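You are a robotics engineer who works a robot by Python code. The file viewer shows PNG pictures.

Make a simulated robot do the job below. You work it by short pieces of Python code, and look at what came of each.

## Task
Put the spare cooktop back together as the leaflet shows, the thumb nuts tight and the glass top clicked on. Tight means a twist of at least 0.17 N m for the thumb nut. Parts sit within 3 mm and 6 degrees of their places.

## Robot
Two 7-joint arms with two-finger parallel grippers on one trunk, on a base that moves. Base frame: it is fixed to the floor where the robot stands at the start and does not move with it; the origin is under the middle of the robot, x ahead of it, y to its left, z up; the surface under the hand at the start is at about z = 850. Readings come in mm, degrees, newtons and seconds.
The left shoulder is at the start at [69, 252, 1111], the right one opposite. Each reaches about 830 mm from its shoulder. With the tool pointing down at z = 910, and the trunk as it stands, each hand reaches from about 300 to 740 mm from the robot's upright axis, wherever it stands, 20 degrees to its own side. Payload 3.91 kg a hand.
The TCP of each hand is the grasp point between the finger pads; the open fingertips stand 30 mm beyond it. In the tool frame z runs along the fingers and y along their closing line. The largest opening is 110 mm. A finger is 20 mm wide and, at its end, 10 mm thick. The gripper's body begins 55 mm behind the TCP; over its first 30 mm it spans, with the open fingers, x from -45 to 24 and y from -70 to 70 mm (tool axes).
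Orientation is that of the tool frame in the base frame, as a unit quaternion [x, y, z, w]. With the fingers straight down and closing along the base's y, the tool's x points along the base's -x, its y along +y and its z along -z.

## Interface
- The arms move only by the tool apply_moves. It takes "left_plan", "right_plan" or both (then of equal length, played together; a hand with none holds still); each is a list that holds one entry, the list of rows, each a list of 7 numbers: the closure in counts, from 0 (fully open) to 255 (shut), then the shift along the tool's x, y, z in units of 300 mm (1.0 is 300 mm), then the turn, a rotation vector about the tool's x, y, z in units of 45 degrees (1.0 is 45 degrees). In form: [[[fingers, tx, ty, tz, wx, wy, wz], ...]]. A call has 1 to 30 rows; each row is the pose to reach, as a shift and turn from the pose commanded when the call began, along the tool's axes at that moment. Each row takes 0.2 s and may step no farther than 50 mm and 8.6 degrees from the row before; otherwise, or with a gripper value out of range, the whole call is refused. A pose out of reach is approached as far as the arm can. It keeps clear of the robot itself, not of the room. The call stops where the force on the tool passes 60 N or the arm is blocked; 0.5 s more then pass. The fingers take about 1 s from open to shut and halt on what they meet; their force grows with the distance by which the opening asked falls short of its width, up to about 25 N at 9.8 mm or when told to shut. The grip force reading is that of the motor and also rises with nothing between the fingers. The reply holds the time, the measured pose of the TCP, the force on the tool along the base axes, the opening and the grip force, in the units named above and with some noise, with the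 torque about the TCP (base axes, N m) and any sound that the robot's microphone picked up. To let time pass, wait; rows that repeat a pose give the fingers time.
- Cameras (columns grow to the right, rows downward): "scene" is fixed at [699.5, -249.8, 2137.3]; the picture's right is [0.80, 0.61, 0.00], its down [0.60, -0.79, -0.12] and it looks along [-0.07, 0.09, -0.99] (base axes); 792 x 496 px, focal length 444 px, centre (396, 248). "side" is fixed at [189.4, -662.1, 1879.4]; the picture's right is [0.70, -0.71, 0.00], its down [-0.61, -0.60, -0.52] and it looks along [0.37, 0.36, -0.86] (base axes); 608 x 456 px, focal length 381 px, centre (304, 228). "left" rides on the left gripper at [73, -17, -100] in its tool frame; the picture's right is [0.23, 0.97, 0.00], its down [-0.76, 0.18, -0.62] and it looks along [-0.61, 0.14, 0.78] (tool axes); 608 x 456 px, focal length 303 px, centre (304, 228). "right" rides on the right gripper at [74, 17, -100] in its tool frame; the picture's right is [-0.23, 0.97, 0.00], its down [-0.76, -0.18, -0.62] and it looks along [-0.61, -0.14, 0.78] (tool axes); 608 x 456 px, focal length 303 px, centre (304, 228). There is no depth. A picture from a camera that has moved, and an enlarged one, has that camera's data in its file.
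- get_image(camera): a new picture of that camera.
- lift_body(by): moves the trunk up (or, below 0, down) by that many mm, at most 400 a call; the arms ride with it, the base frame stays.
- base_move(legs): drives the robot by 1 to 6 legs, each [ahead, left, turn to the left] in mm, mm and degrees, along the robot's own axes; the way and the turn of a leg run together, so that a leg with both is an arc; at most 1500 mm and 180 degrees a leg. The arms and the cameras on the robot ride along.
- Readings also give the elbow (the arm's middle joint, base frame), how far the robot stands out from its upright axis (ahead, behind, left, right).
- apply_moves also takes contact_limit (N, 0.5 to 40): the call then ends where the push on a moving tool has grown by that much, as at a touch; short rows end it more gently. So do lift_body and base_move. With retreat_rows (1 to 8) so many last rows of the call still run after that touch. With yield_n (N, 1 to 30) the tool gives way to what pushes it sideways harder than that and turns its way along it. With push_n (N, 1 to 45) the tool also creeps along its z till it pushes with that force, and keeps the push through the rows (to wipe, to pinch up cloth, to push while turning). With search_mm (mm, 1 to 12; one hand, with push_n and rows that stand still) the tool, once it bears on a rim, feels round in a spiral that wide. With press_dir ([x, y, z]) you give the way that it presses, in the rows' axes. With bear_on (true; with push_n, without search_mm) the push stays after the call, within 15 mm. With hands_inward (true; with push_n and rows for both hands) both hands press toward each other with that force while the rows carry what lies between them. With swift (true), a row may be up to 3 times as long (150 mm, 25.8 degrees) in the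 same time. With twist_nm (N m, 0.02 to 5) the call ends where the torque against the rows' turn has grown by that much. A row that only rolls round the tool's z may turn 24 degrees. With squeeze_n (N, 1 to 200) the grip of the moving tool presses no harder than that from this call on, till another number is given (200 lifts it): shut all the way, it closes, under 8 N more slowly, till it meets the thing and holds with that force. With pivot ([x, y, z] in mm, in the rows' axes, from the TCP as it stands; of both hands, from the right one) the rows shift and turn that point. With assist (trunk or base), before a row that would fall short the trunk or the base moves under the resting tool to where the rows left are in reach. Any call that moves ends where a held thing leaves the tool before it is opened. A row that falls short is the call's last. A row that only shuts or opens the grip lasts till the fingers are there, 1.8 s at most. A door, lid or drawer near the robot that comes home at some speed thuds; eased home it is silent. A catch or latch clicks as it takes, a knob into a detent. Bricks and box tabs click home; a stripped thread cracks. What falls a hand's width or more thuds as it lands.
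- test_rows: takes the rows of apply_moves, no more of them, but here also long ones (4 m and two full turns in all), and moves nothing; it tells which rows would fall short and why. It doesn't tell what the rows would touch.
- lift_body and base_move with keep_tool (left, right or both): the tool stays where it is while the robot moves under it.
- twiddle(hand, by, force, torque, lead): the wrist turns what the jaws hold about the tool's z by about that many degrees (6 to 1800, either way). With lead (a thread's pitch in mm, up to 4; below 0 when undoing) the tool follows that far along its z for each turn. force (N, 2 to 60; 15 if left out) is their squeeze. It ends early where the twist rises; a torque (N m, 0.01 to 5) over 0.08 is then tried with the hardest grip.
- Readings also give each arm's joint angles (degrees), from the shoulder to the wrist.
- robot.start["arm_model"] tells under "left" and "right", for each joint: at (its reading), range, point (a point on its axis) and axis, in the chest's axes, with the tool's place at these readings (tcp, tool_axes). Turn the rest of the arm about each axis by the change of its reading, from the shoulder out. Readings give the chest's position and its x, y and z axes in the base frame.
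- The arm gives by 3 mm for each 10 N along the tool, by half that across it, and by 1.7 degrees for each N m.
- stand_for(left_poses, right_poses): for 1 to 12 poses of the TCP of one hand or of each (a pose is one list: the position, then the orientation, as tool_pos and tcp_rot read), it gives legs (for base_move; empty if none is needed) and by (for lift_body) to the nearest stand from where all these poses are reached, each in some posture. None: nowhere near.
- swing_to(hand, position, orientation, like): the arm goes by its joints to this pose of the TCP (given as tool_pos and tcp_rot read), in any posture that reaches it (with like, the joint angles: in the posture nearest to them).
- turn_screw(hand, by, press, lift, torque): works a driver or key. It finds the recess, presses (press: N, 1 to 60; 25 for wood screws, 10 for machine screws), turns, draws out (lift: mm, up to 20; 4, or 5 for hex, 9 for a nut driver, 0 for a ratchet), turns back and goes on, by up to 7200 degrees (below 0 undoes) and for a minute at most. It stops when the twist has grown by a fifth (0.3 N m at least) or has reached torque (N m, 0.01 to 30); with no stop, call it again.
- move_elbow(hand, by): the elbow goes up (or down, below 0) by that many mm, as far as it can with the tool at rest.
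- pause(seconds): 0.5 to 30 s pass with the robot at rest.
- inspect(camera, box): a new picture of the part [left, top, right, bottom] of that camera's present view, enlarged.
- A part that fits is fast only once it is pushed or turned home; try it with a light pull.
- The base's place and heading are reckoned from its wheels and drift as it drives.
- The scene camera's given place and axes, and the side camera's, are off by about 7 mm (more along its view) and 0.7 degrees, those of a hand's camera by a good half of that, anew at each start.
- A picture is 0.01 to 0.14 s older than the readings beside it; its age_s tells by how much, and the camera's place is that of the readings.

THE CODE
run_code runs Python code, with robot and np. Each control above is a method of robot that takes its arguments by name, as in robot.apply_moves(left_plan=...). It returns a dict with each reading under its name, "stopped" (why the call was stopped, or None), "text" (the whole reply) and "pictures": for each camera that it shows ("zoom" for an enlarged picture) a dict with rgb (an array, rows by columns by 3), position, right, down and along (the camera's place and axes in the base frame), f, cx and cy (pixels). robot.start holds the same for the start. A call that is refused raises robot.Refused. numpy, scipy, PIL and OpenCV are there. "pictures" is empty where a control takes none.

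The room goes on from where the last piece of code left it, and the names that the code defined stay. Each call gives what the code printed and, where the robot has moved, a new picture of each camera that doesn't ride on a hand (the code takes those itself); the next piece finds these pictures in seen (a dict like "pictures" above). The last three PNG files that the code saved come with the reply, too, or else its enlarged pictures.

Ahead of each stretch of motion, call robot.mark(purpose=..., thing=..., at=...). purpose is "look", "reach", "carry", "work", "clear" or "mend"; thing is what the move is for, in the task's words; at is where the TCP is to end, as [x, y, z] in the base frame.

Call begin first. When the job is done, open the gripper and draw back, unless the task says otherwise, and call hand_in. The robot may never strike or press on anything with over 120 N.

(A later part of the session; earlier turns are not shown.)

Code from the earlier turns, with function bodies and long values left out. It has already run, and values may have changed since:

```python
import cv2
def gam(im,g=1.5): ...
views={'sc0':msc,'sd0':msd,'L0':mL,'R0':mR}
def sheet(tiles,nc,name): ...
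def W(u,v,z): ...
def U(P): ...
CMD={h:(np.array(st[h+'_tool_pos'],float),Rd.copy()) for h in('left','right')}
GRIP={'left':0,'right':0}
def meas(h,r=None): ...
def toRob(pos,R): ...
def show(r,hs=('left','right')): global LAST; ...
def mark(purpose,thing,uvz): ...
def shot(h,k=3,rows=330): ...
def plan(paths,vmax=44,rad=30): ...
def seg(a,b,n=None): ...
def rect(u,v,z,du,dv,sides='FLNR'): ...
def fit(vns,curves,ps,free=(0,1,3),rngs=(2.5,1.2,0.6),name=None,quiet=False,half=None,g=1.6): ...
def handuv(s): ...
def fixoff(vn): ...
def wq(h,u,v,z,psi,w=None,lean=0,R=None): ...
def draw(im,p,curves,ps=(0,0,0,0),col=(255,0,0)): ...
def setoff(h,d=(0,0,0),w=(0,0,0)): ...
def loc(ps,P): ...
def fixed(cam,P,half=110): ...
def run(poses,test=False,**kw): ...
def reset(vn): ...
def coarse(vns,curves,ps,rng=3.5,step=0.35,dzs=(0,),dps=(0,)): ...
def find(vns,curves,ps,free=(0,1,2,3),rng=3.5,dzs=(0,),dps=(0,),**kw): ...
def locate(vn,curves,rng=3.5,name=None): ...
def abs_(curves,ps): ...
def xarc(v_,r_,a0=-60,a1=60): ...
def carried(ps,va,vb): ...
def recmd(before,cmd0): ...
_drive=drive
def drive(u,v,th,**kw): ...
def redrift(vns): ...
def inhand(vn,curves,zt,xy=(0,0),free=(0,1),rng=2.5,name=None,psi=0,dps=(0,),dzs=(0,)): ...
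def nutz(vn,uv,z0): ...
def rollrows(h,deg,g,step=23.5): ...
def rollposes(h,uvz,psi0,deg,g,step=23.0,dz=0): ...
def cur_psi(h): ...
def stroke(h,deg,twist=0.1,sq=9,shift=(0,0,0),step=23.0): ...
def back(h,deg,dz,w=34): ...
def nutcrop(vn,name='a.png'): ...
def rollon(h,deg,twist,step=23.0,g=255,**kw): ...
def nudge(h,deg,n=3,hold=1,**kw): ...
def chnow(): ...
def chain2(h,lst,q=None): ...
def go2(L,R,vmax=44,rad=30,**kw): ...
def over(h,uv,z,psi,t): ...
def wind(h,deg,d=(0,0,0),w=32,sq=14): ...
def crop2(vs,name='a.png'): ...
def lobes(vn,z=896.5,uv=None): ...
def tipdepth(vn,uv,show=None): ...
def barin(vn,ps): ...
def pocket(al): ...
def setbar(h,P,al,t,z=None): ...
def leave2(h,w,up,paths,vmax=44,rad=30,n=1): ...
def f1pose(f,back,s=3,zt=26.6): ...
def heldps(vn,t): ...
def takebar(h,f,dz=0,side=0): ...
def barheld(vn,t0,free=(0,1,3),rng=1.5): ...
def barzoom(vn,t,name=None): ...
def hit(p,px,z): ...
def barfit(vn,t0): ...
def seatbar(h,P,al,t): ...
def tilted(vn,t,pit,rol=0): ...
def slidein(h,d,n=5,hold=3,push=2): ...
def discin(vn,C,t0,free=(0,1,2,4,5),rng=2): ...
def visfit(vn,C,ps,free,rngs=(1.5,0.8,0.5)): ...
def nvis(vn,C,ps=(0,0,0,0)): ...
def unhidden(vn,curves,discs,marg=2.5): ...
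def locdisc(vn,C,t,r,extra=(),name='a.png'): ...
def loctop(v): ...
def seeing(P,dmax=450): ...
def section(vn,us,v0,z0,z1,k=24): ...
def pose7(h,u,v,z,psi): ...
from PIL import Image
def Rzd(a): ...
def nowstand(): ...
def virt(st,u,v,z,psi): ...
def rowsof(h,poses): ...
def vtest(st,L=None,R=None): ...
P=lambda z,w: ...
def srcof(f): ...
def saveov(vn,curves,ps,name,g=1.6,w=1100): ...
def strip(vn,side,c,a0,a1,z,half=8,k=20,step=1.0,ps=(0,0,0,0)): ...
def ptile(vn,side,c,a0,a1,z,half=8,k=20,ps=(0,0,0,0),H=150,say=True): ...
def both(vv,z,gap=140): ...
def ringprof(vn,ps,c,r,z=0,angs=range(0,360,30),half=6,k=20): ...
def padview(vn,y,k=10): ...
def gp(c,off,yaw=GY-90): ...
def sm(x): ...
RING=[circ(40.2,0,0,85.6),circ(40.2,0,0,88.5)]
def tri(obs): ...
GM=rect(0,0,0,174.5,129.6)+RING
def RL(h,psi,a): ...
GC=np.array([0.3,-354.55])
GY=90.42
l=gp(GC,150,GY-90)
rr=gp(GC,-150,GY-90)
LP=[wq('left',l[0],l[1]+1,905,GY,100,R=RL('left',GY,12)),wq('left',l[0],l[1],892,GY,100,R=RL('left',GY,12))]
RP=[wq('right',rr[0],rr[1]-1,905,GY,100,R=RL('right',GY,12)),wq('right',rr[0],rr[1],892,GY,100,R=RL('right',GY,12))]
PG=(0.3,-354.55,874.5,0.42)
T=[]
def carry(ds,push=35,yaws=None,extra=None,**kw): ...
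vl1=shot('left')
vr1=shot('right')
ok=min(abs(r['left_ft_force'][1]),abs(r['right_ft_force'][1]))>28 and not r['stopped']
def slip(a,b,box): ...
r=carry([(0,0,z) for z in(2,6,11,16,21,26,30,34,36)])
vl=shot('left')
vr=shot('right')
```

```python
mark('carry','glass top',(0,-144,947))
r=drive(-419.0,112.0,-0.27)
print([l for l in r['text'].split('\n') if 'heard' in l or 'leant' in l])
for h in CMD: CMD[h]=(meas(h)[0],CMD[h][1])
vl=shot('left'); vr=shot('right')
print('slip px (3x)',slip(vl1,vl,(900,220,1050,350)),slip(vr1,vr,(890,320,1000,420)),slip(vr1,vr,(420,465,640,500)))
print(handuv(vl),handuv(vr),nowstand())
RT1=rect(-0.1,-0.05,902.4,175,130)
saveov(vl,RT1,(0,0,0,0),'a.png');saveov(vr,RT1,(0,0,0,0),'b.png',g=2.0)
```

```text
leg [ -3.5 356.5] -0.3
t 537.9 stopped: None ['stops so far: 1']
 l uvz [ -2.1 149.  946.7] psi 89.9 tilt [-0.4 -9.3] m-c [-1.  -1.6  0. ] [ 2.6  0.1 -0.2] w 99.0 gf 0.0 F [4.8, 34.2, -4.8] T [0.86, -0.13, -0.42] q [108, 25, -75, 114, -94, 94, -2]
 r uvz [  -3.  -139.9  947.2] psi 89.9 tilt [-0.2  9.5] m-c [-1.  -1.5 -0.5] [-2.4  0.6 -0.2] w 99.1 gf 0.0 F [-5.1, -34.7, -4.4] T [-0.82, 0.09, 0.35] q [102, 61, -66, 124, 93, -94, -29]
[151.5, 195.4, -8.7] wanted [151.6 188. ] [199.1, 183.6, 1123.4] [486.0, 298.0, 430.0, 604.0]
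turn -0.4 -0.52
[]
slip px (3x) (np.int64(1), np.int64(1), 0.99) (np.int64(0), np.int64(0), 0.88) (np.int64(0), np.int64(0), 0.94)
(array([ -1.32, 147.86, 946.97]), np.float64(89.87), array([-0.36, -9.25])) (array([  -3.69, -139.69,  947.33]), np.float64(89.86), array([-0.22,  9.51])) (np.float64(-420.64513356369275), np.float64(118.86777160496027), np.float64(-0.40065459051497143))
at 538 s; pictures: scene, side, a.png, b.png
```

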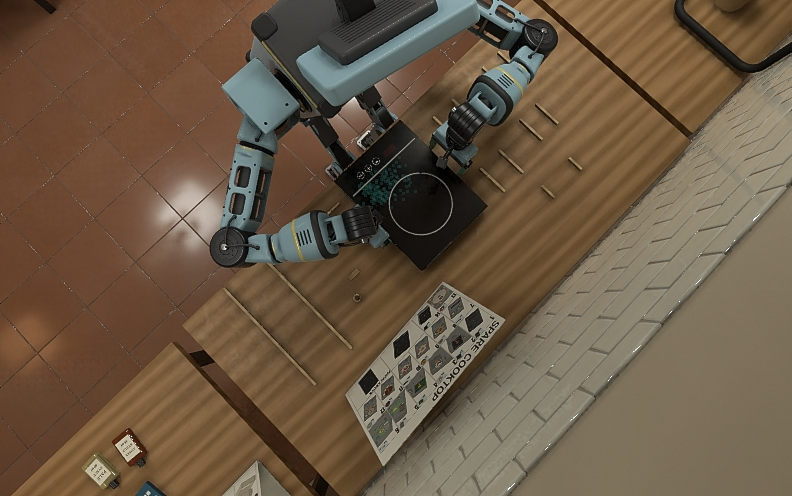

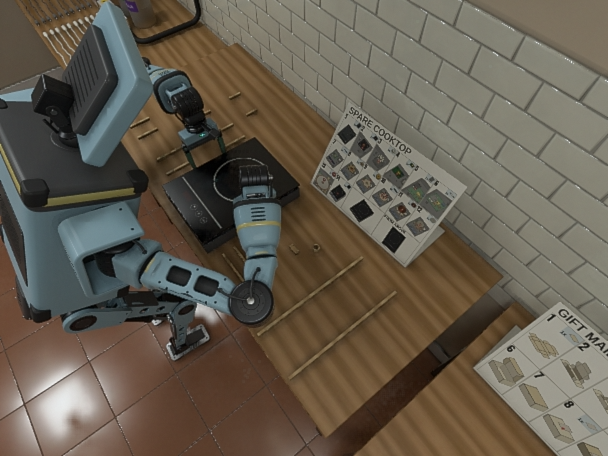

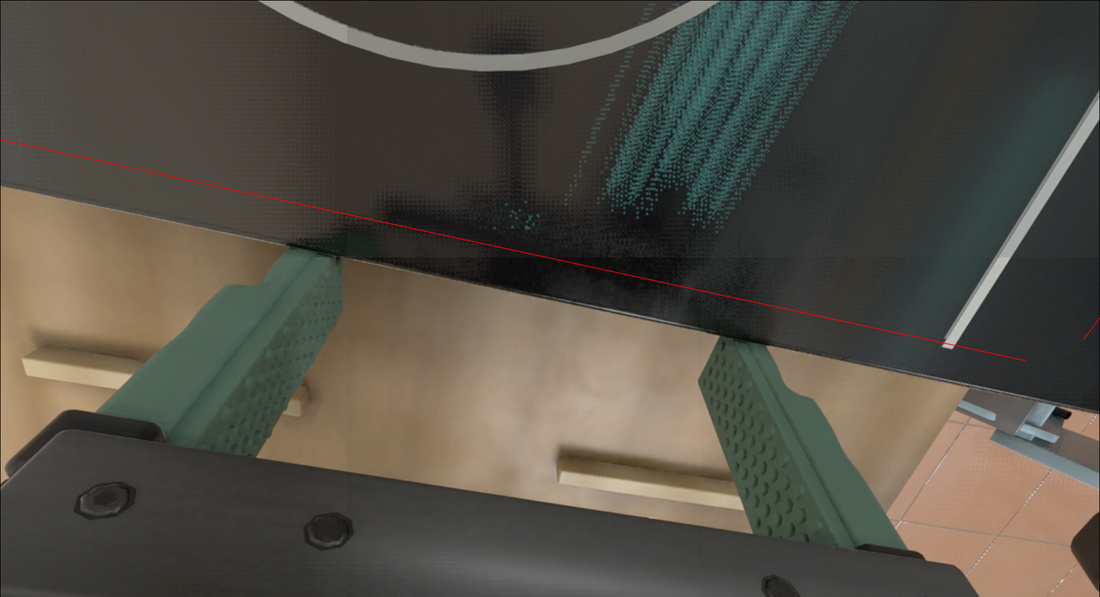

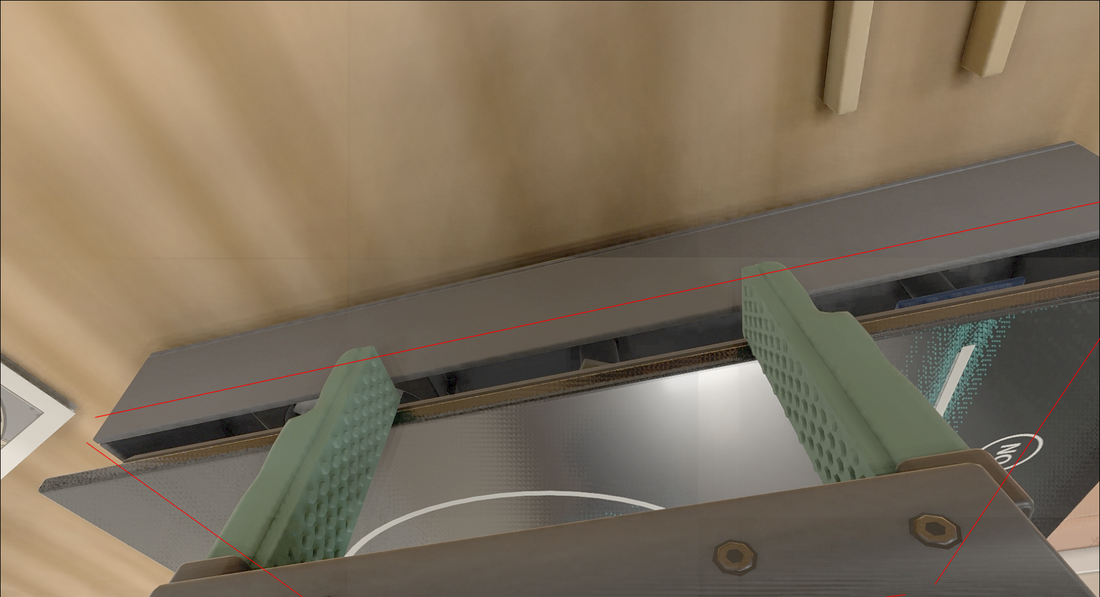

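```python
TRW=[seg((-165,-127.1,902.4),(170,-127.1,902.4)),seg((-172,-130.05,850.5),(172,-130.05,850.5)),seg((174.9,-130.05,852),(174.9,-130.05,901)),seg((-175.1,-130.05,851),(-175.1,-130.05,875))]
GR=RING+[seg((-150,-130,-4.6),(172,-130,-4.6)),seg((174.1,-127,0),(174.1,-40,0))]
def both_r(vr,pt0,pg0,name='a.png'):
    pt=find([vr],TRW,pt0,free=(0,1,2,3),rng=4,dzs=(-1,0,1))
    pg=find([vr],GR,pg0,free=(0,1,2,3),rng=3,dzs=(-1,0,1))
    im=gam(views[vr]['rgb'],2.0).copy(); draw(im,views[vr],TRW,pt); draw(im,views[vr],GR,pg,col=(0,255,0))
    Image.fromarray(im).resize((1400,int(1400*im.shape[0]/im.shape[1])),Image.LANCZOS).save(name)
    d=Rzd(-pt[3])@(pg[:3]-pt[:3]); print('R cam: glass rel tray',d.round(2),'yaw %.2f'%(pg[3]-pt[3]))
    return pt,pg
pt,pg=both_r(vr,(-3,9,0,0),(-2.5,4.2,929.3,-0.2))
def fixedfit(p0,name='b.png'):
    s=fixed('scene',W(0,0,915),245); i=fixed('side',W(0,0,915),245)
    p=find([s,i],GM,p0,free=(0,1,2,3),rng=4,dzs=(-2,0,2))
    p1=fit([s],GM,p,free=(0,1,3));
    d=Rzd(0.49)@(p[:3]-np.array([-1.0,0.75,0])); print('fixed: glass rel tray',d.round(2),'yaw %.2f'%(p[3]+0.49))
    T=[]
    for x in(s,i):
        im=gam(views[x]['rgb'],2.0).copy(); draw(im,views[x],GM,p,col=(0,255,0)); draw(im,views[x],TRW,(-1,0.75,0,-0.49)); T.append(cv2.resize(im,(800,800),interpolation=cv2.INTER_AREA))
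    sheet(T,2,name); return p,s,i
pf,s_,i_=fixedfit((-1,-4,929,-0.7))
```

```text
fit ['R212'] [-4.2   9.28  0.17 -0.07  0.    0.  ] n 326 med 0.06 in 99%
fit ['R212'] [ -3.73   4.47 929.19  -0.43   0.     0.  ] n 201 med 0.16 in 89%
R cam: glass rel tray [  0.48  -4.81 929.02] yaw -0.36
fit ['sc213', 'si214'] [ -1.55  -4.97 929.43  -0.92   0.     0.  ] n 2094 med 0.23 in 66%
fit ['sc213'] [ -1.56  -4.99 929.43  -0.92   0.     0.  ] n 1101 med 0.15 in 84%
fixed: glass rel tray [ -0.5   -5.72 929.43] yaw -0.43
at 538 s; pictures: a.png, b.png
```

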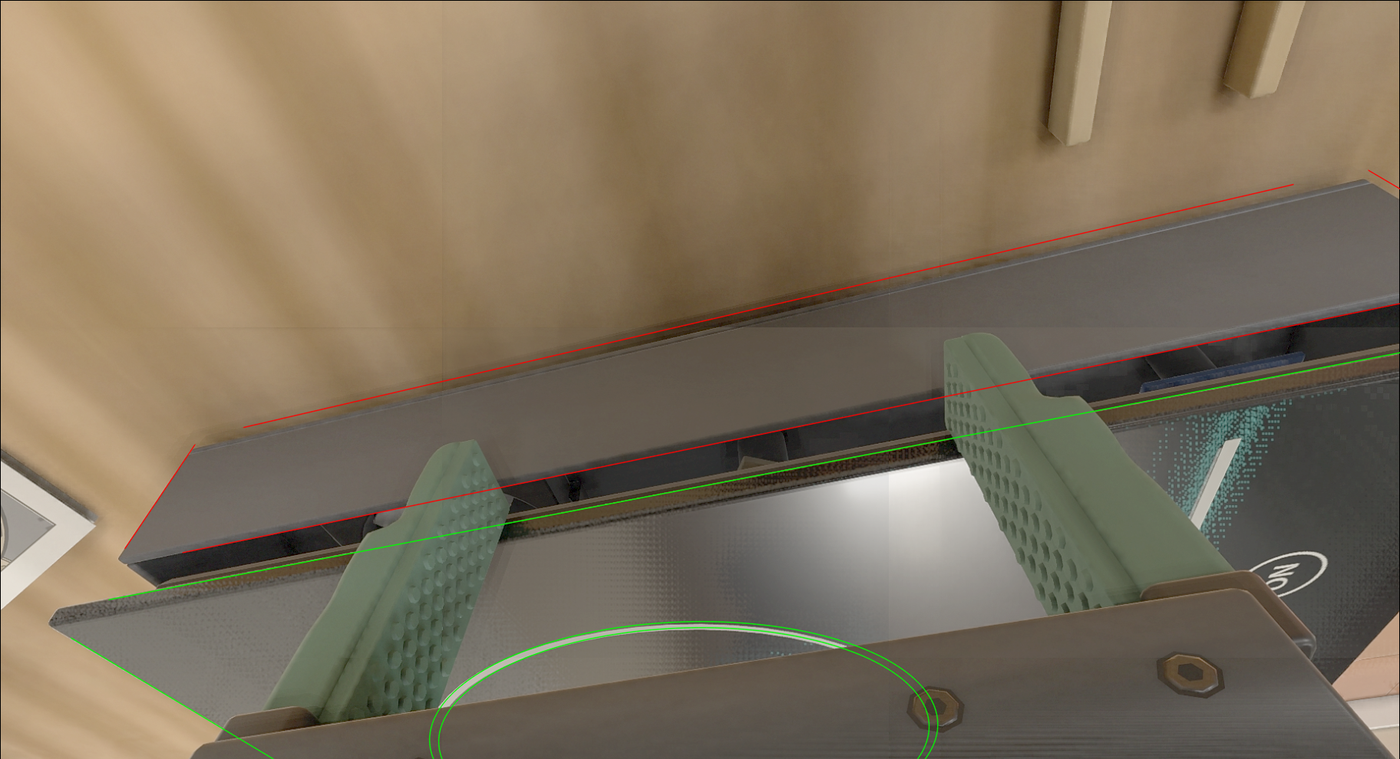

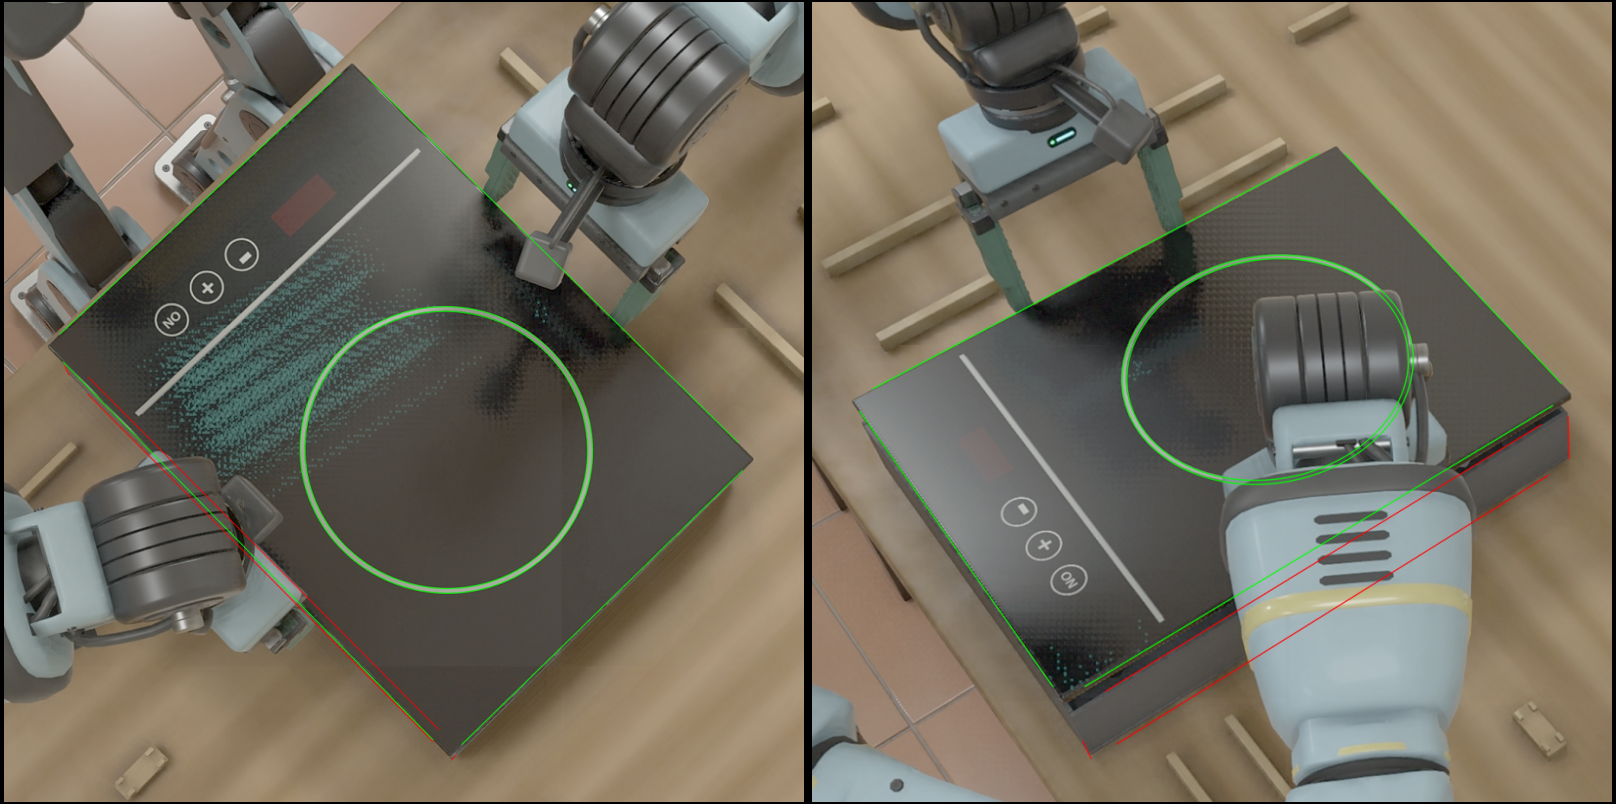

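```python
f=[0.25,0.6,0.9,1,1]
r=carry([(0,5.3*a,-10*b) for a,b in zip(f,[0.15,0.45,0.8,1,1])],yaws=[0.4*a for a in f])
vl=shot('left'); vr=shot('right')
print('slip px (3x)',slip(vl1,vl,(900,220,1050,350)),slip(vr1,vr,(890,320,1000,420)),slip(vr1,vr,(420,465,640,500)))
TRW=[seg((-165,-127.1,902.4),(170,-127.1,902.4)),seg((174.9,-130.05,858),(174.9,-130.05,901))]
pt,pg=both_r(vr,(-4.2,9.3,0.1,-0.07),(-3.7,9.7,919.2,-0.03))
pf,s_,i_=fixedfit((-1.5,0.3,919.4,-0.5))
```

```text
t 539.1 stopped: None ["left joints allow a turn about the tool's z of: [170.0, -170.0]", "right joints allow a turn about the tool's z of: [200.0, -140.0]", 'stops so far: 1']
 l uvz [ -1.9 153.2 937.7] psi 90.1 tilt [-0.4 -9.4] m-c [0. 0. 0.] [ 2.6  0.2 -0.3] w 99.0 gf 0.0 F [5.2, 35.6, -5.6] T [0.9, -0.04, -0.34] q [107, 26, -75, 115, -95, 94, -2]
 r uvz [  -2.2 -133.4  939.2] psi 90.0 tilt [-0.2  9.2] m-c [0. 0. 0.] [-2.7  0.6 -0.4] w 99.1 gf 0.2 F [-5.7, -35.3, -3.7] T [-0.87, 0.03, 0.39] q [102, 60, -67, 124, 92, -93, -28]
mean None None
slip px (3x) (np.int64(1), np.int64(1), 0.99) (np.int64(0), np.int64(0), 0.9) (np.int64(-1), np.int64(0), 0.92)
fit ['R216'] [-0.69 11.36 -0.56  0.06  0.    0.  ] n 154 med 0.03 in 100%
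fit ['R216'] [ -2.86  10.89 920.5   -0.18   0.     0.  ] n 207 med 0.18 in 89%
R cam: glass rel tray [ -2.17  -0.46 921.06] yaw -0.24
fit ['sc217', 'si218'] [ -1.55   0.57 919.63  -0.7    0.     0.  ] n 2044 med 0.23 in 65%
fit ['sc217'] [ -1.57   0.57 919.63  -0.71   0.     0.  ] n 1080 med 0.16 in 82%
fixed: glass rel tray [ -0.55  -0.18 919.63] yaw -0.21
at 539 s; pictures: scene, side, a.png, b.png
```

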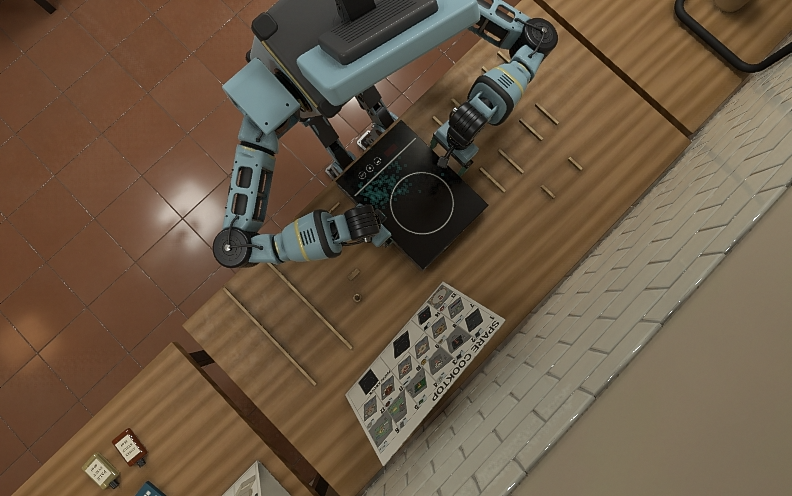

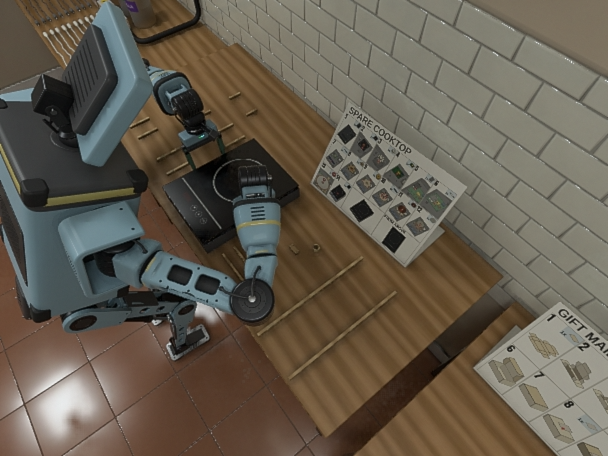

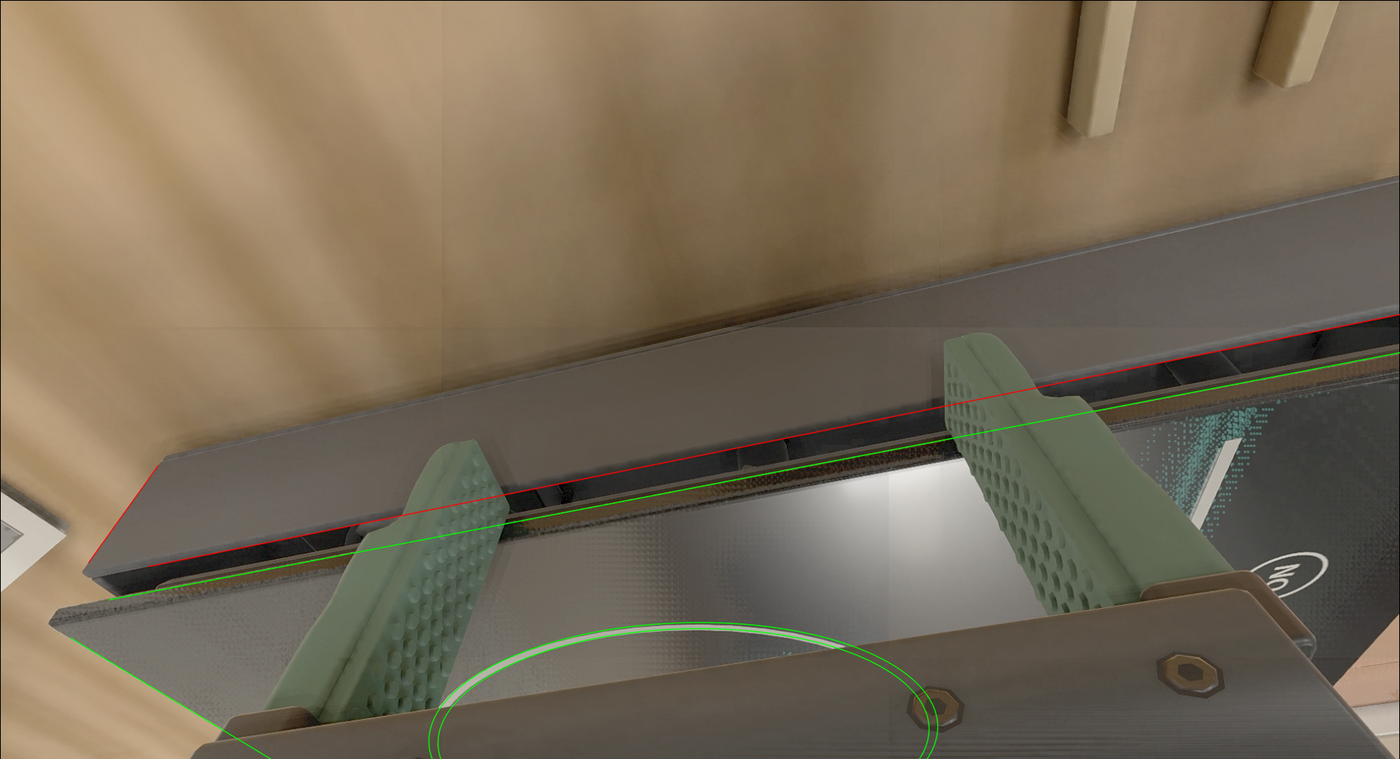

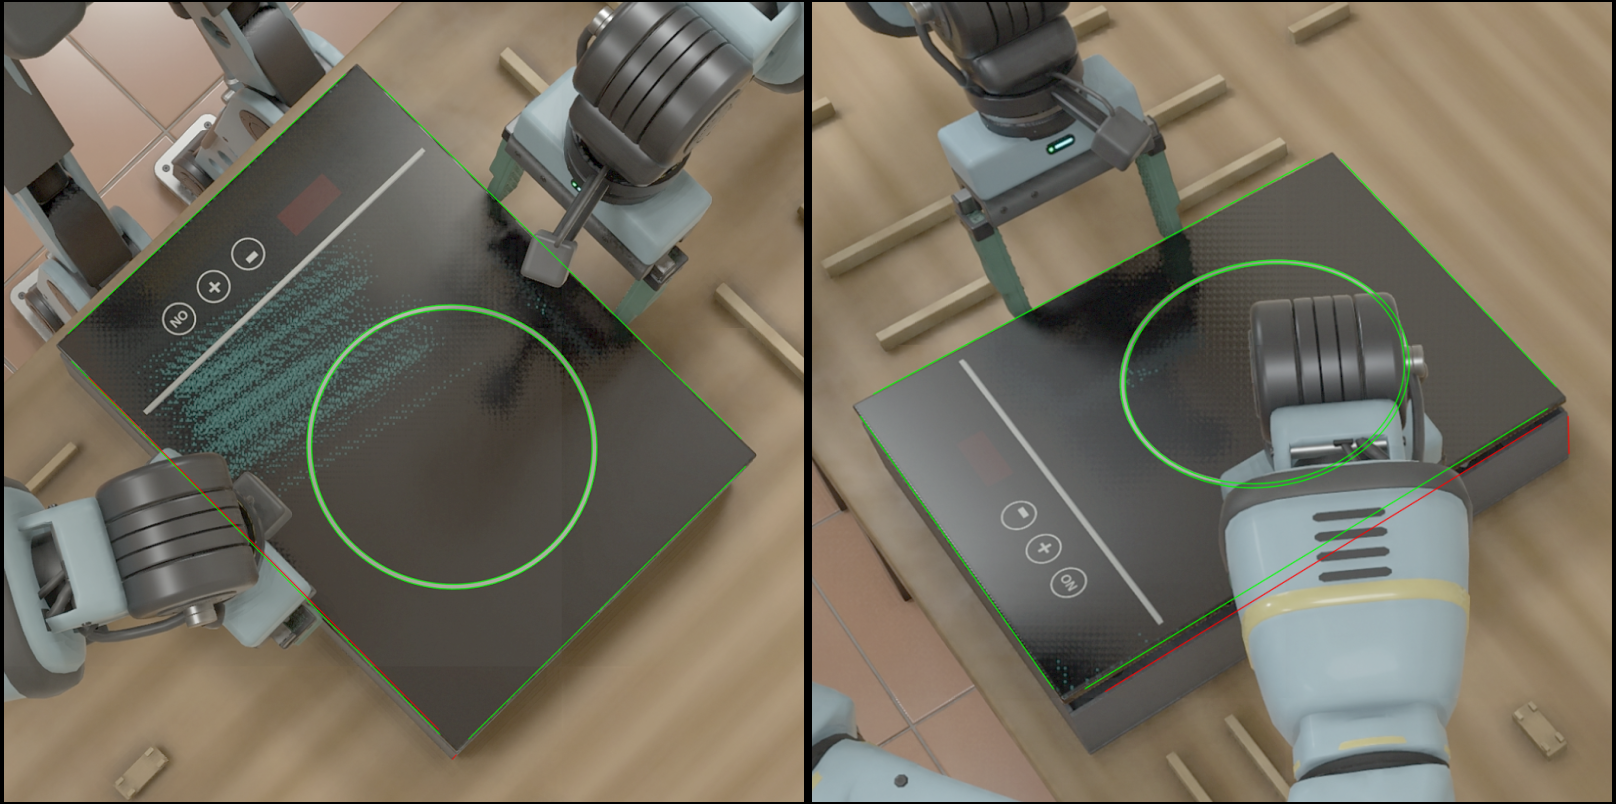

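```python
f=[0.5,1,1,1,1,1,1]
zs=[1,2.5,4.5,6,7,7,7]
r=carry([(0.2*a,0,-z) for a,z in zip(f,zs)],yaws=[0.3*a for a in f],extra={'right':[(0,0,-1.8*a) for a in f]})
vl=shot('left'); vr=shot('right')
print('slip px (3x)',slip(vl1,vl,(900,220,1050,350)),slip(vr1,vr,(890,320,1000,420)),slip(vr1,vr,(420,465,640,500)))
Image.fromarray(gam(views[vr]['rgb'],2.0)).resize((1400,760),Image.LANCZOS).save('a.png')
pf,s_,i_=fixedfit((-1.3,0.6,913,-0.5))
pp=fit([s_,i_],GM,pf,free=(0,1,2,3,4,5))
```

```text
t 540.6 stopped: None ["left joints allow a turn about the tool's z of: [170.0, -170.0]", "right joints allow a turn about the tool's z of: [200.0, -140.0]", 'stops so far: 1']
 l uvz [ -4.  154.1 931.9] psi 90.6 tilt [-0.2 -9.3] m-c [0. 0. 0.] [ 2.6  0.  -0.1] w 99.0 gf 0.0 F [5.5, 35.6, -1.5] T [0.83, 0.0, -0.39] q [107, 26, -76, 116, -96, 93, -1]
 r uvz [  -1.1 -132.6  931.8] psi 90.5 tilt [-0.   9.6] m-c [0. 0. 0.] [-2.4  0.3 -0.2] w 99.1 gf 0.1 F [-4.2, -34.7, 0.5] T [-0.78, 0.04, 0.42] q [100, 61, -67, 124, 91, -92, -29]
mean [5.01, 35.25, -1.51] [-3.83, -34.71, 0.45]
slip px (3x) (np.int64(1), np.int64(0), 0.99) (np.int64(0), np.int64(0), 0.91) (np.int64(0), np.int64(0), 0.95)
fit ['sc221', 'si222'] [ -1.4    0.69 913.76  -0.14   0.     0.  ] n 2070 med 0.22 in 70%
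fit ['sc221'] [ -1.41   0.68 913.76  -0.14   0.     0.  ] n 1091 med 0.17 in 82%
fixed: glass rel tray [ -0.4   -0.07 913.76] yaw 0.35
fit ['sc221', 'si222'] [ -1.43   0.75 913.98  -0.21  -0.25  -0.  ] n 2087 med 0.22 in 68%
at 541 s; pictures: scene, side, a.png, b.png
```

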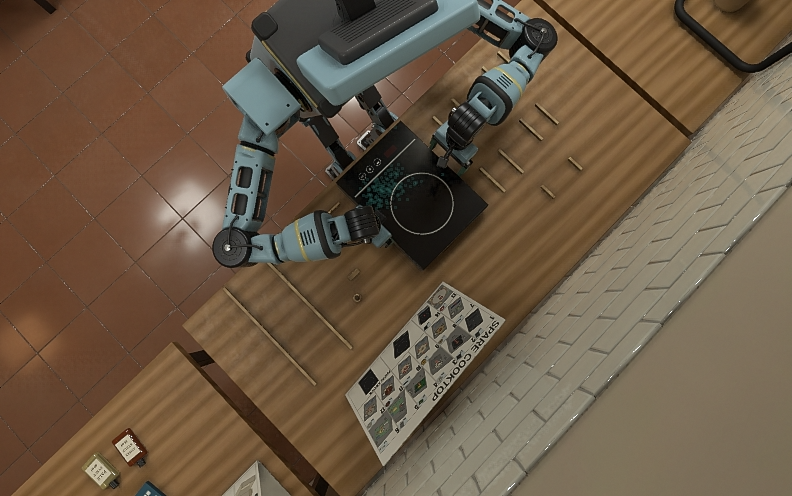

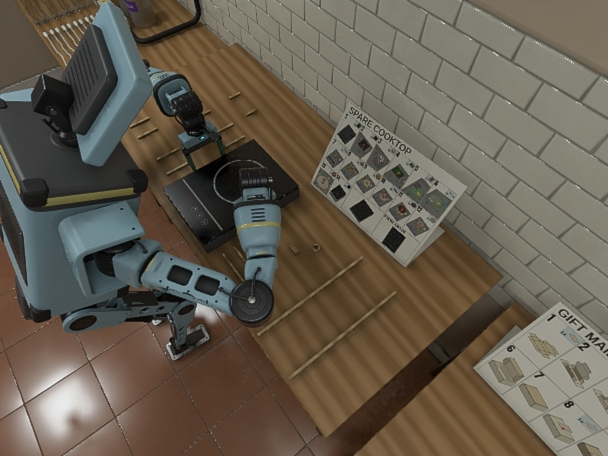

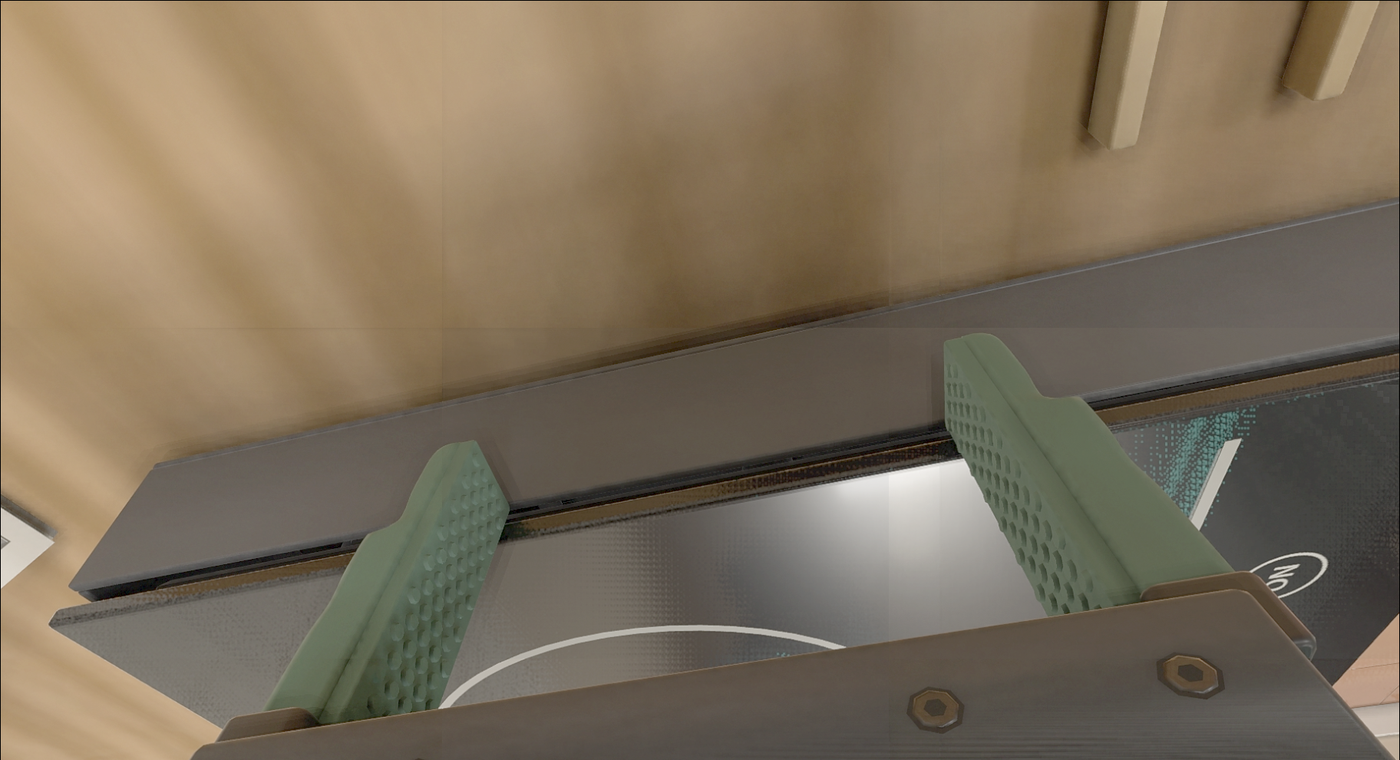

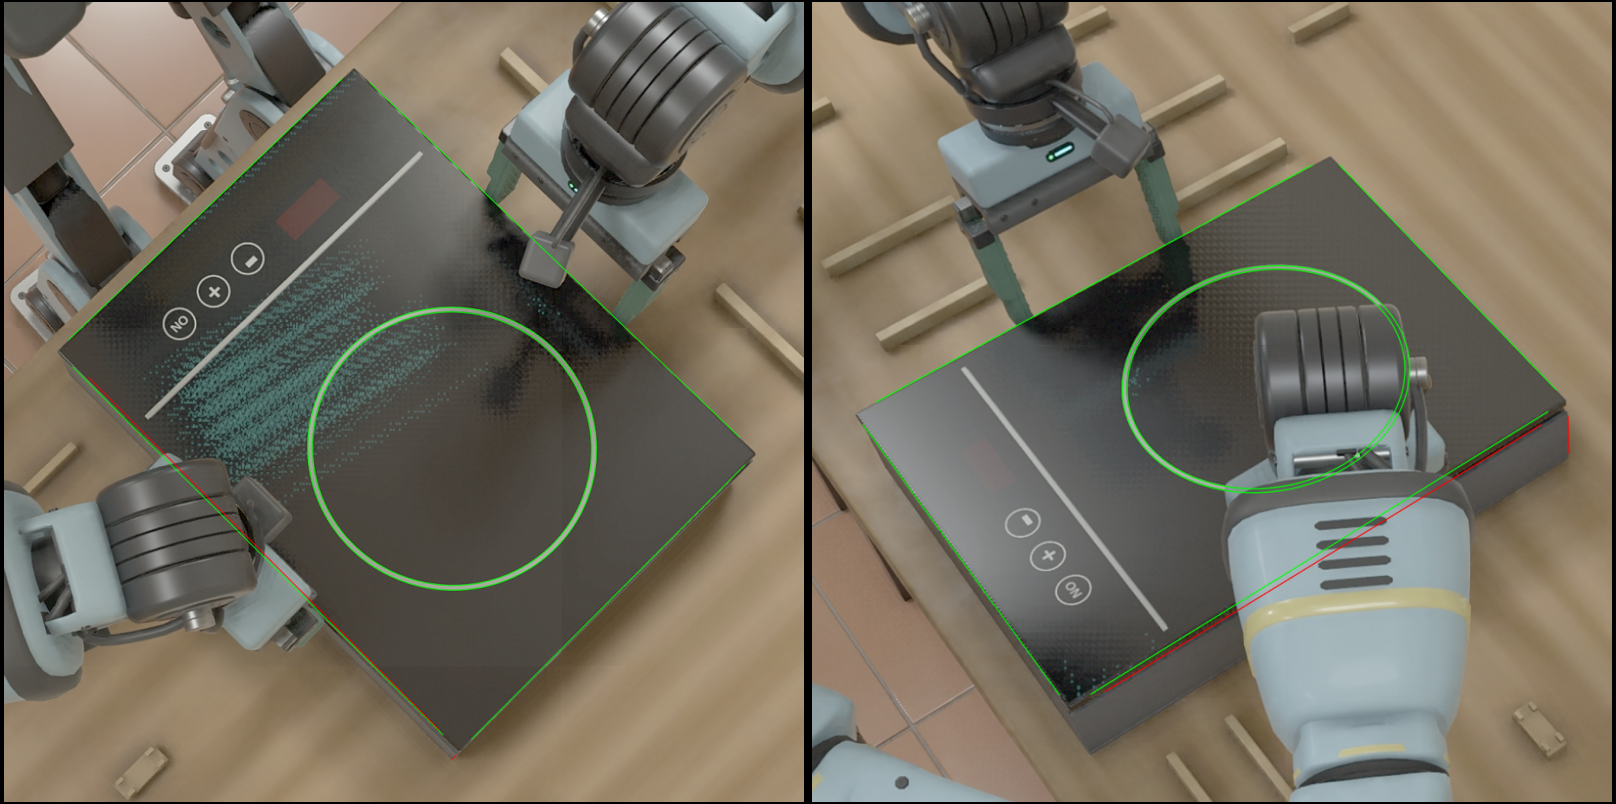

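```python
T=[gam(robot.inspect(camera='right',box=b)['pictures']['zoom']['rgb'],2.6) for b in([20,215,121,291],[195,175,296,251],[345,150,446,226],[505,125,606,201])]
sheet(T,2,'a.png')
s1=fixed('side',W(-175,-100,905),60);s2=fixed('side',W(-175,90,905),60);s3=fixed('side',W(140,-130,905),60)
sheet([cv2.resize(gam(views[x]['rgb'],2.4),(520,520),interpolation=cv2.INTER_CUBIC) for x in(s1,s2,s3)],3,'b.png')
pg=fit([vr],GR,(-2.5,11,913.5,0.3),free=(0,1,2,3),name=None)
T=[]
for a in [(-110,-80),(-30,30),(100,135),(150,168)]: T.append(ptile(vr,'v',-133,*a,0,ps=pg,half=12,k=16))
sheet(T,2,'c.png'); print(U(views[vr]['position']))
```

```text
fit ['R220'] [  1.17  13.31 911.95   0.45   0.     0.  ] n 221 med 0.02 in 90%
R220 v -133 (-110, -80) [('-140.06', '+0.4'), ('-139.62', '+0.7'), ('-139.25', '-0.7'), ('-138.31', '-1.1'), ('-137.12', '-4.1'), ('-136.81', '+2.0'), ('-136.44', '-0.6'), ('-135.62', '-1.3'), ('-135.25', '+0.4'), ('-134.88', '-0.6'), ('-134.50', '+5.3'), ('-134.06', '-2.3'), ('-133.69', '+0.3'), ('-132.56', '+0.2'), ('-131.00', '+0.3'), ('-130.38', '-0.3'), ('-129.56', '+1.3'), ('-129.12', '-1.0'), ('-128.81', '+0.4'), ('-128.50', '-0.6'), ('-128.06', '+0.9'), ('-127.56', '-0.4'), ('-127.06', '+1.1'), ('-126.56', '-0.2'), ('-125.94', '+0.4'), ('-124.81', '-0.3'), ('-124.25', '+0.4'), ('-123.81', '-0.3'), ('-122.56', '+0.2'), ('-122.19', '-0.2'), ('-121.44', '-0.1')]
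R220 v -133 (-30, 30) [('-140.44', '-0.5'), ('-139.62', '-1.4'), ('-138.75', '-0.7'), ('-138.19', '+0.3'), ('-137.62', '-0.5'), ('-136.88', '+1.8'), ('-136.44', '-0.6'), ('-135.56', '-2.1'), ('-135.12', '+0.2'), ('-134.50', '+5.4'), ('-134.00', '-2.7'), ('-133.62', '+0.2'), ('-131.38', '-0.1'), ('-130.56', '+0.9'), ('-130.12', '+0.6'), ('-129.19', '-2.2'), ('-128.75', '+0.8'), ('-128.12', '+3.5'), ('-127.06', '+1.0')]
R220 v -133 (100, 135) [('-141.50', '+0.2'), ('-141.12', '-0.2'), ('-140.62', '-0.7'), ('-139.62', '-0.4'), ('-138.56', '-5.2'), ('-138.12', '+0.6'), ('-137.25', '-0.2'), ('-136.81', '+2.9'), ('-136.38', '-0.3'), ('-135.56', '-2.1'), ('-135.19', '+0.5'), ('-134.50', '+4.6'), ('-134.00', '-2.3'), ('-133.56', '+0.6'), ('-132.75', '-0.1'), ('-131.00', '+0.5'), ('-130.50', '+0.5'), ('-129.94', '-0.2'), ('-129.19', '+0.4'), ('-128.69', '-0.2'), ('-128.06', '+0.9'), ('-127.06', '+0.3')]
R220 v -133 (150, 168) [('-143.00', '-0.1'), ('-142.44', '-0.1'), ('-141.19', '-0.1'), ('-138.81', '-0.2'), ('-134.50', '+0.6'), ('-134.06', '-1.6'), ('-133.31', '-0.3'), ('-130.75', '-1.3'), ('-130.19', '+0.3'), ('-129.75', '-0.4'), ('-129.19', '+0.6'), ('-128.75', '-0.4'), ('-128.06', '+1.2'), ('-127.06', '+0.4')]
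[ -18.52875917 -225.98158046 1018.97912574]
at 541 s; pictures: a.png, b.png, c.png
```

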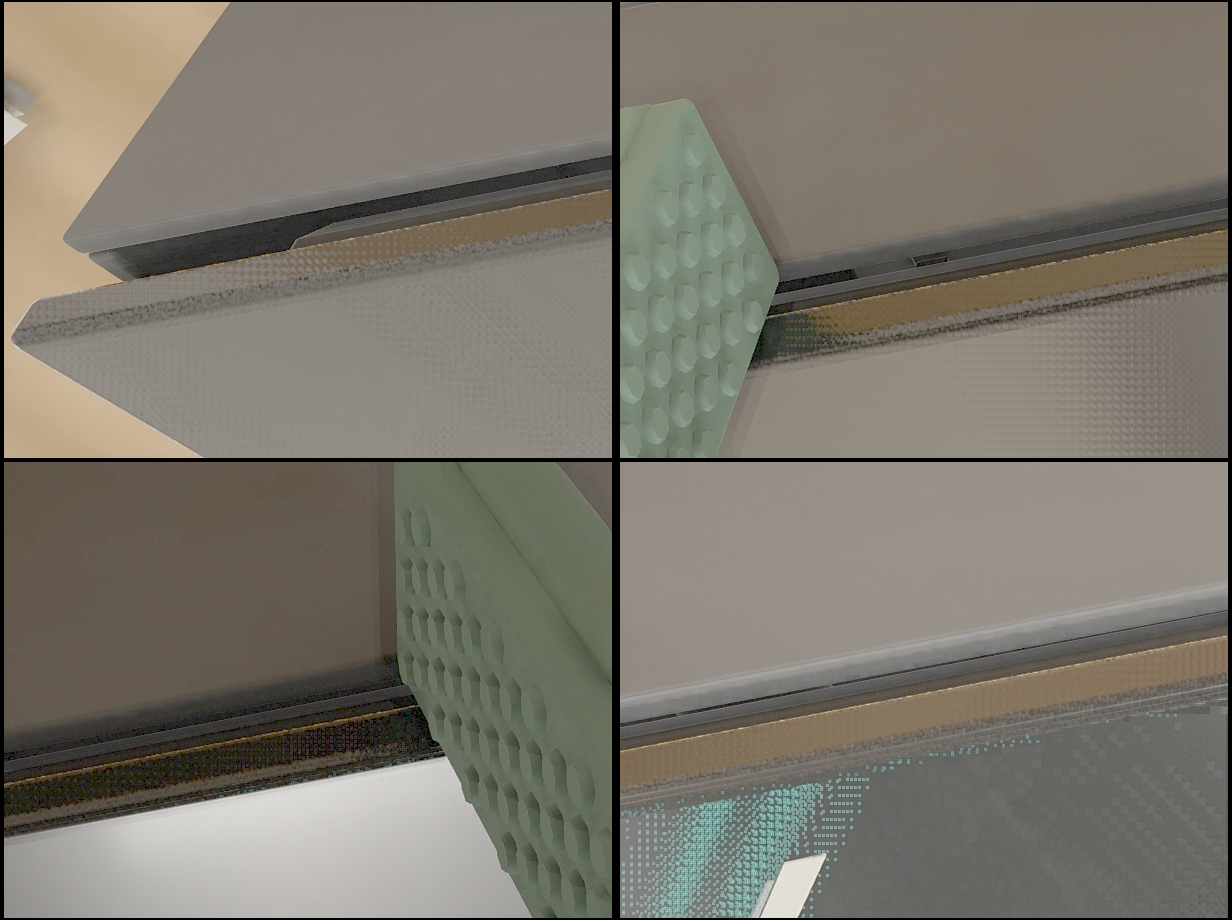

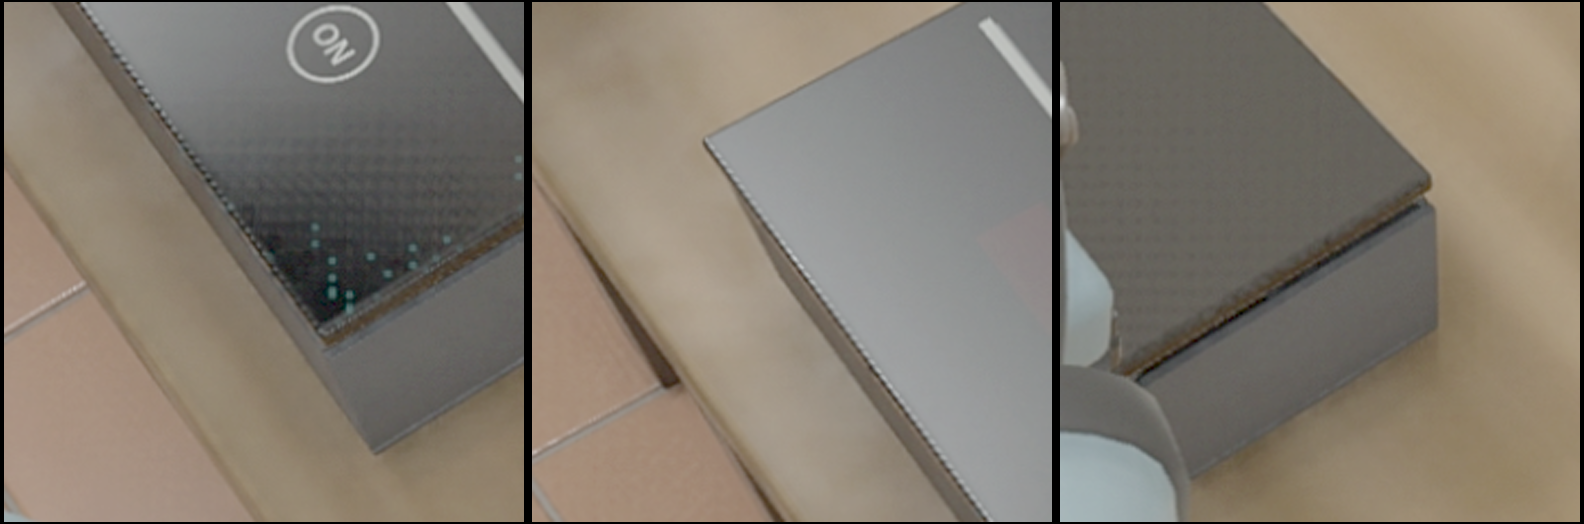

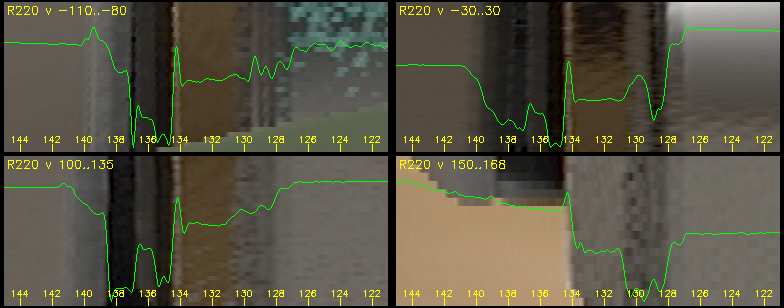

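```python
f=[0.5,1,1,1,1]
r=carry([(0,0,-z) for z in(0,0,1,2,2)],yaws=[-0.4*a for a in f])
vl=shot('left'); vr=shot('right')
print('slip px (3x)',slip(vl1,vl,(900,220,1050,350)),slip(vr1,vr,(890,320,1000,420)),slip(vr1,vr,(420,465,640,500)))
T=[gam(robot.inspect(camera='right',box=b)['pictures']['zoom']['rgb'],2.6) for b in([20,215,121,291],[195,175,296,251],[345,150,446,226],[505,125,606,201])]
sheet(T,2,'a.png')
pf,s_,i_=fixedfit((-1.3,0.6,913,-0.5))
pp=fit([s_,i_],GM,pf,free=(0,1,2,3,4,5))
pg=fit([vr],GR,(1.1,13.3,912,0.2),free=(0,1,2,3),name=None)
T=[]
for a in [(-110,-80),(-30,30),(100,135),(150,168)]: T.append(ptile(vr,'v',-135,*a,0,ps=pg,half=7,k=24))
sheet(T,2,'c.png')
```

```text
t 541.8 stopped: None ["left joints allow a turn about the tool's z of: [170.0, -180.0]", "right joints allow a turn about the tool's z of: [200.0, -140.0]", 'stops so far: 1']
 l uvz [ -3.9 154.1 931.8] psi 90.5 tilt [-0.  -9.5] m-c [0. 0. 0.] [ 2.5 -0.2  0.1] w 99.0 gf 0.1 F [5.5, 35.8, 3.2] T [0.84, 0.0, -0.3] q [107, 26, -76, 115, -96, 93, -2]
 r uvz [  -1.2 -132.6  931.7] psi 90.5 tilt [-0.1  9.5] m-c [0. 0. 0.] [-2.4  0.4  0.2] w 99.1 gf 0.0 F [-3.3, -35.0, 4.8] T [-0.73, 0.06, 0.59] q [100, 60, -67, 124, 91, -92, -29]
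mean None None
slip px (3x) (np.int64(1), np.int64(0), 0.99) (np.int64(0), np.int64(0), 0.91) (np.int64(-1), np.int64(0), 0.94)
fit ['sc228', 'si229'] [ -1.31   0.62 913.74  -0.15   0.     0.  ] n 2082 med 0.23 in 67%
fit ['sc228'] [ -1.33   0.62 913.74  -0.15   0.     0.  ] n 1097 med 0.18 in 79%
fixed: glass rel tray [ -0.31  -0.13 913.74] yaw 0.34
fit ['sc228', 'si229'] [ -1.34   0.67 913.83  -0.19  -0.17  -0.07] n 2080 med 0.22 in 68%
fit ['R227'] [  1.23  13.36 911.76   0.43   0.     0.  ] n 221 med 0.03 in 90%
R227 v -135 (-110, -80) [('-139.96', '+0.6'), ('-139.54', '+1.0'), ('-139.17', '-1.0'), ('-138.29', '-1.2'), ('-137.04', '-5.5'), ('-136.75', '+3.1'), ('-136.46', '-1.0'), ('-135.58', '-1.6'), ('-135.25', '+0.5'), ('-134.83', '-1.0'), ('-134.46', '+7.0'), ('-134.08', '-3.0'), ('-133.71', '+0.3'), ('-132.71', '+0.3'), ('-131.25', '+0.2'), ('-130.62', '+0.4'), ('-130.37', '-0.4'), ('-129.54', '+1.7'), ('-129.12', '-1.4'), ('-128.79', '+0.7'), ('-128.50', '-0.7'), ('-128.17', '+0.7')]
R227 v -135 (-30, 30) [('-140.38', '-0.6'), ('-139.58', '-1.5'), ('-138.75', '-0.7'), ('-138.08', '+0.4'), ('-137.50', '-0.7'), ('-137.17', '-0.2'), ('-136.83', '+2.3'), ('-136.42', '-0.8'), ('-135.54', '-2.6'), ('-135.17', '+0.4'), ('-134.92', '-0.5'), ('-134.50', '+6.6'), ('-134.04', '-3.6'), ('-133.67', '+0.4'), ('-130.58', '+1.0'), ('-130.08', '+0.7'), ('-129.17', '-2.4'), ('-128.79', '+1.1'), ('-128.17', '+3.7')]
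R227 v -135 (100, 135) [('-141.42', '+0.3'), ('-141.04', '-0.3'), ('-140.54', '-0.8'), ('-139.54', '-0.5'), ('-138.92', '+0.1'), ('-138.46', '-6.0'), ('-138.08', '+0.9'), ('-137.17', '-0.3'), ('-136.79', '+3.4'), ('-136.37', '-0.6'), ('-135.54', '-2.3'), ('-135.17', '+0.6'), ('-134.87', '-0.7'), ('-134.50', '+5.6'), ('-133.96', '-3.2'), ('-133.58', '+0.9'), ('-132.83', '-0.2'), ('-131.00', '+0.5'), ('-130.50', '+0.6'), ('-129.75', '-0.3'), ('-129.29', '+0.6'), ('-128.71', '-0.3'), ('-128.17', '+0.8')]
R227 v -135 (150, 168) [('-141.71', '-0.1'), ('-139.17', '+0.2'), ('-138.71', '-0.3'), ('-134.50', '+0.9'), ('-134.04', '-2.0'), ('-133.62', '+0.4'), ('-133.37', '-0.4'), ('-132.79', '-0.1'), ('-132.42', '+0.1'), ('-132.00', '+0.2'), ('-131.33', '+0.3'), ('-130.71', '-1.3'), ('-130.04', '+0.2'), ('-129.67', '-0.3'), ('-129.08', '+0.4'), ('-128.71', '-0.4'), ('-128.21', '+1.2')]
at 542 s; pictures: scene, side, a.png, b.png, c.png
```

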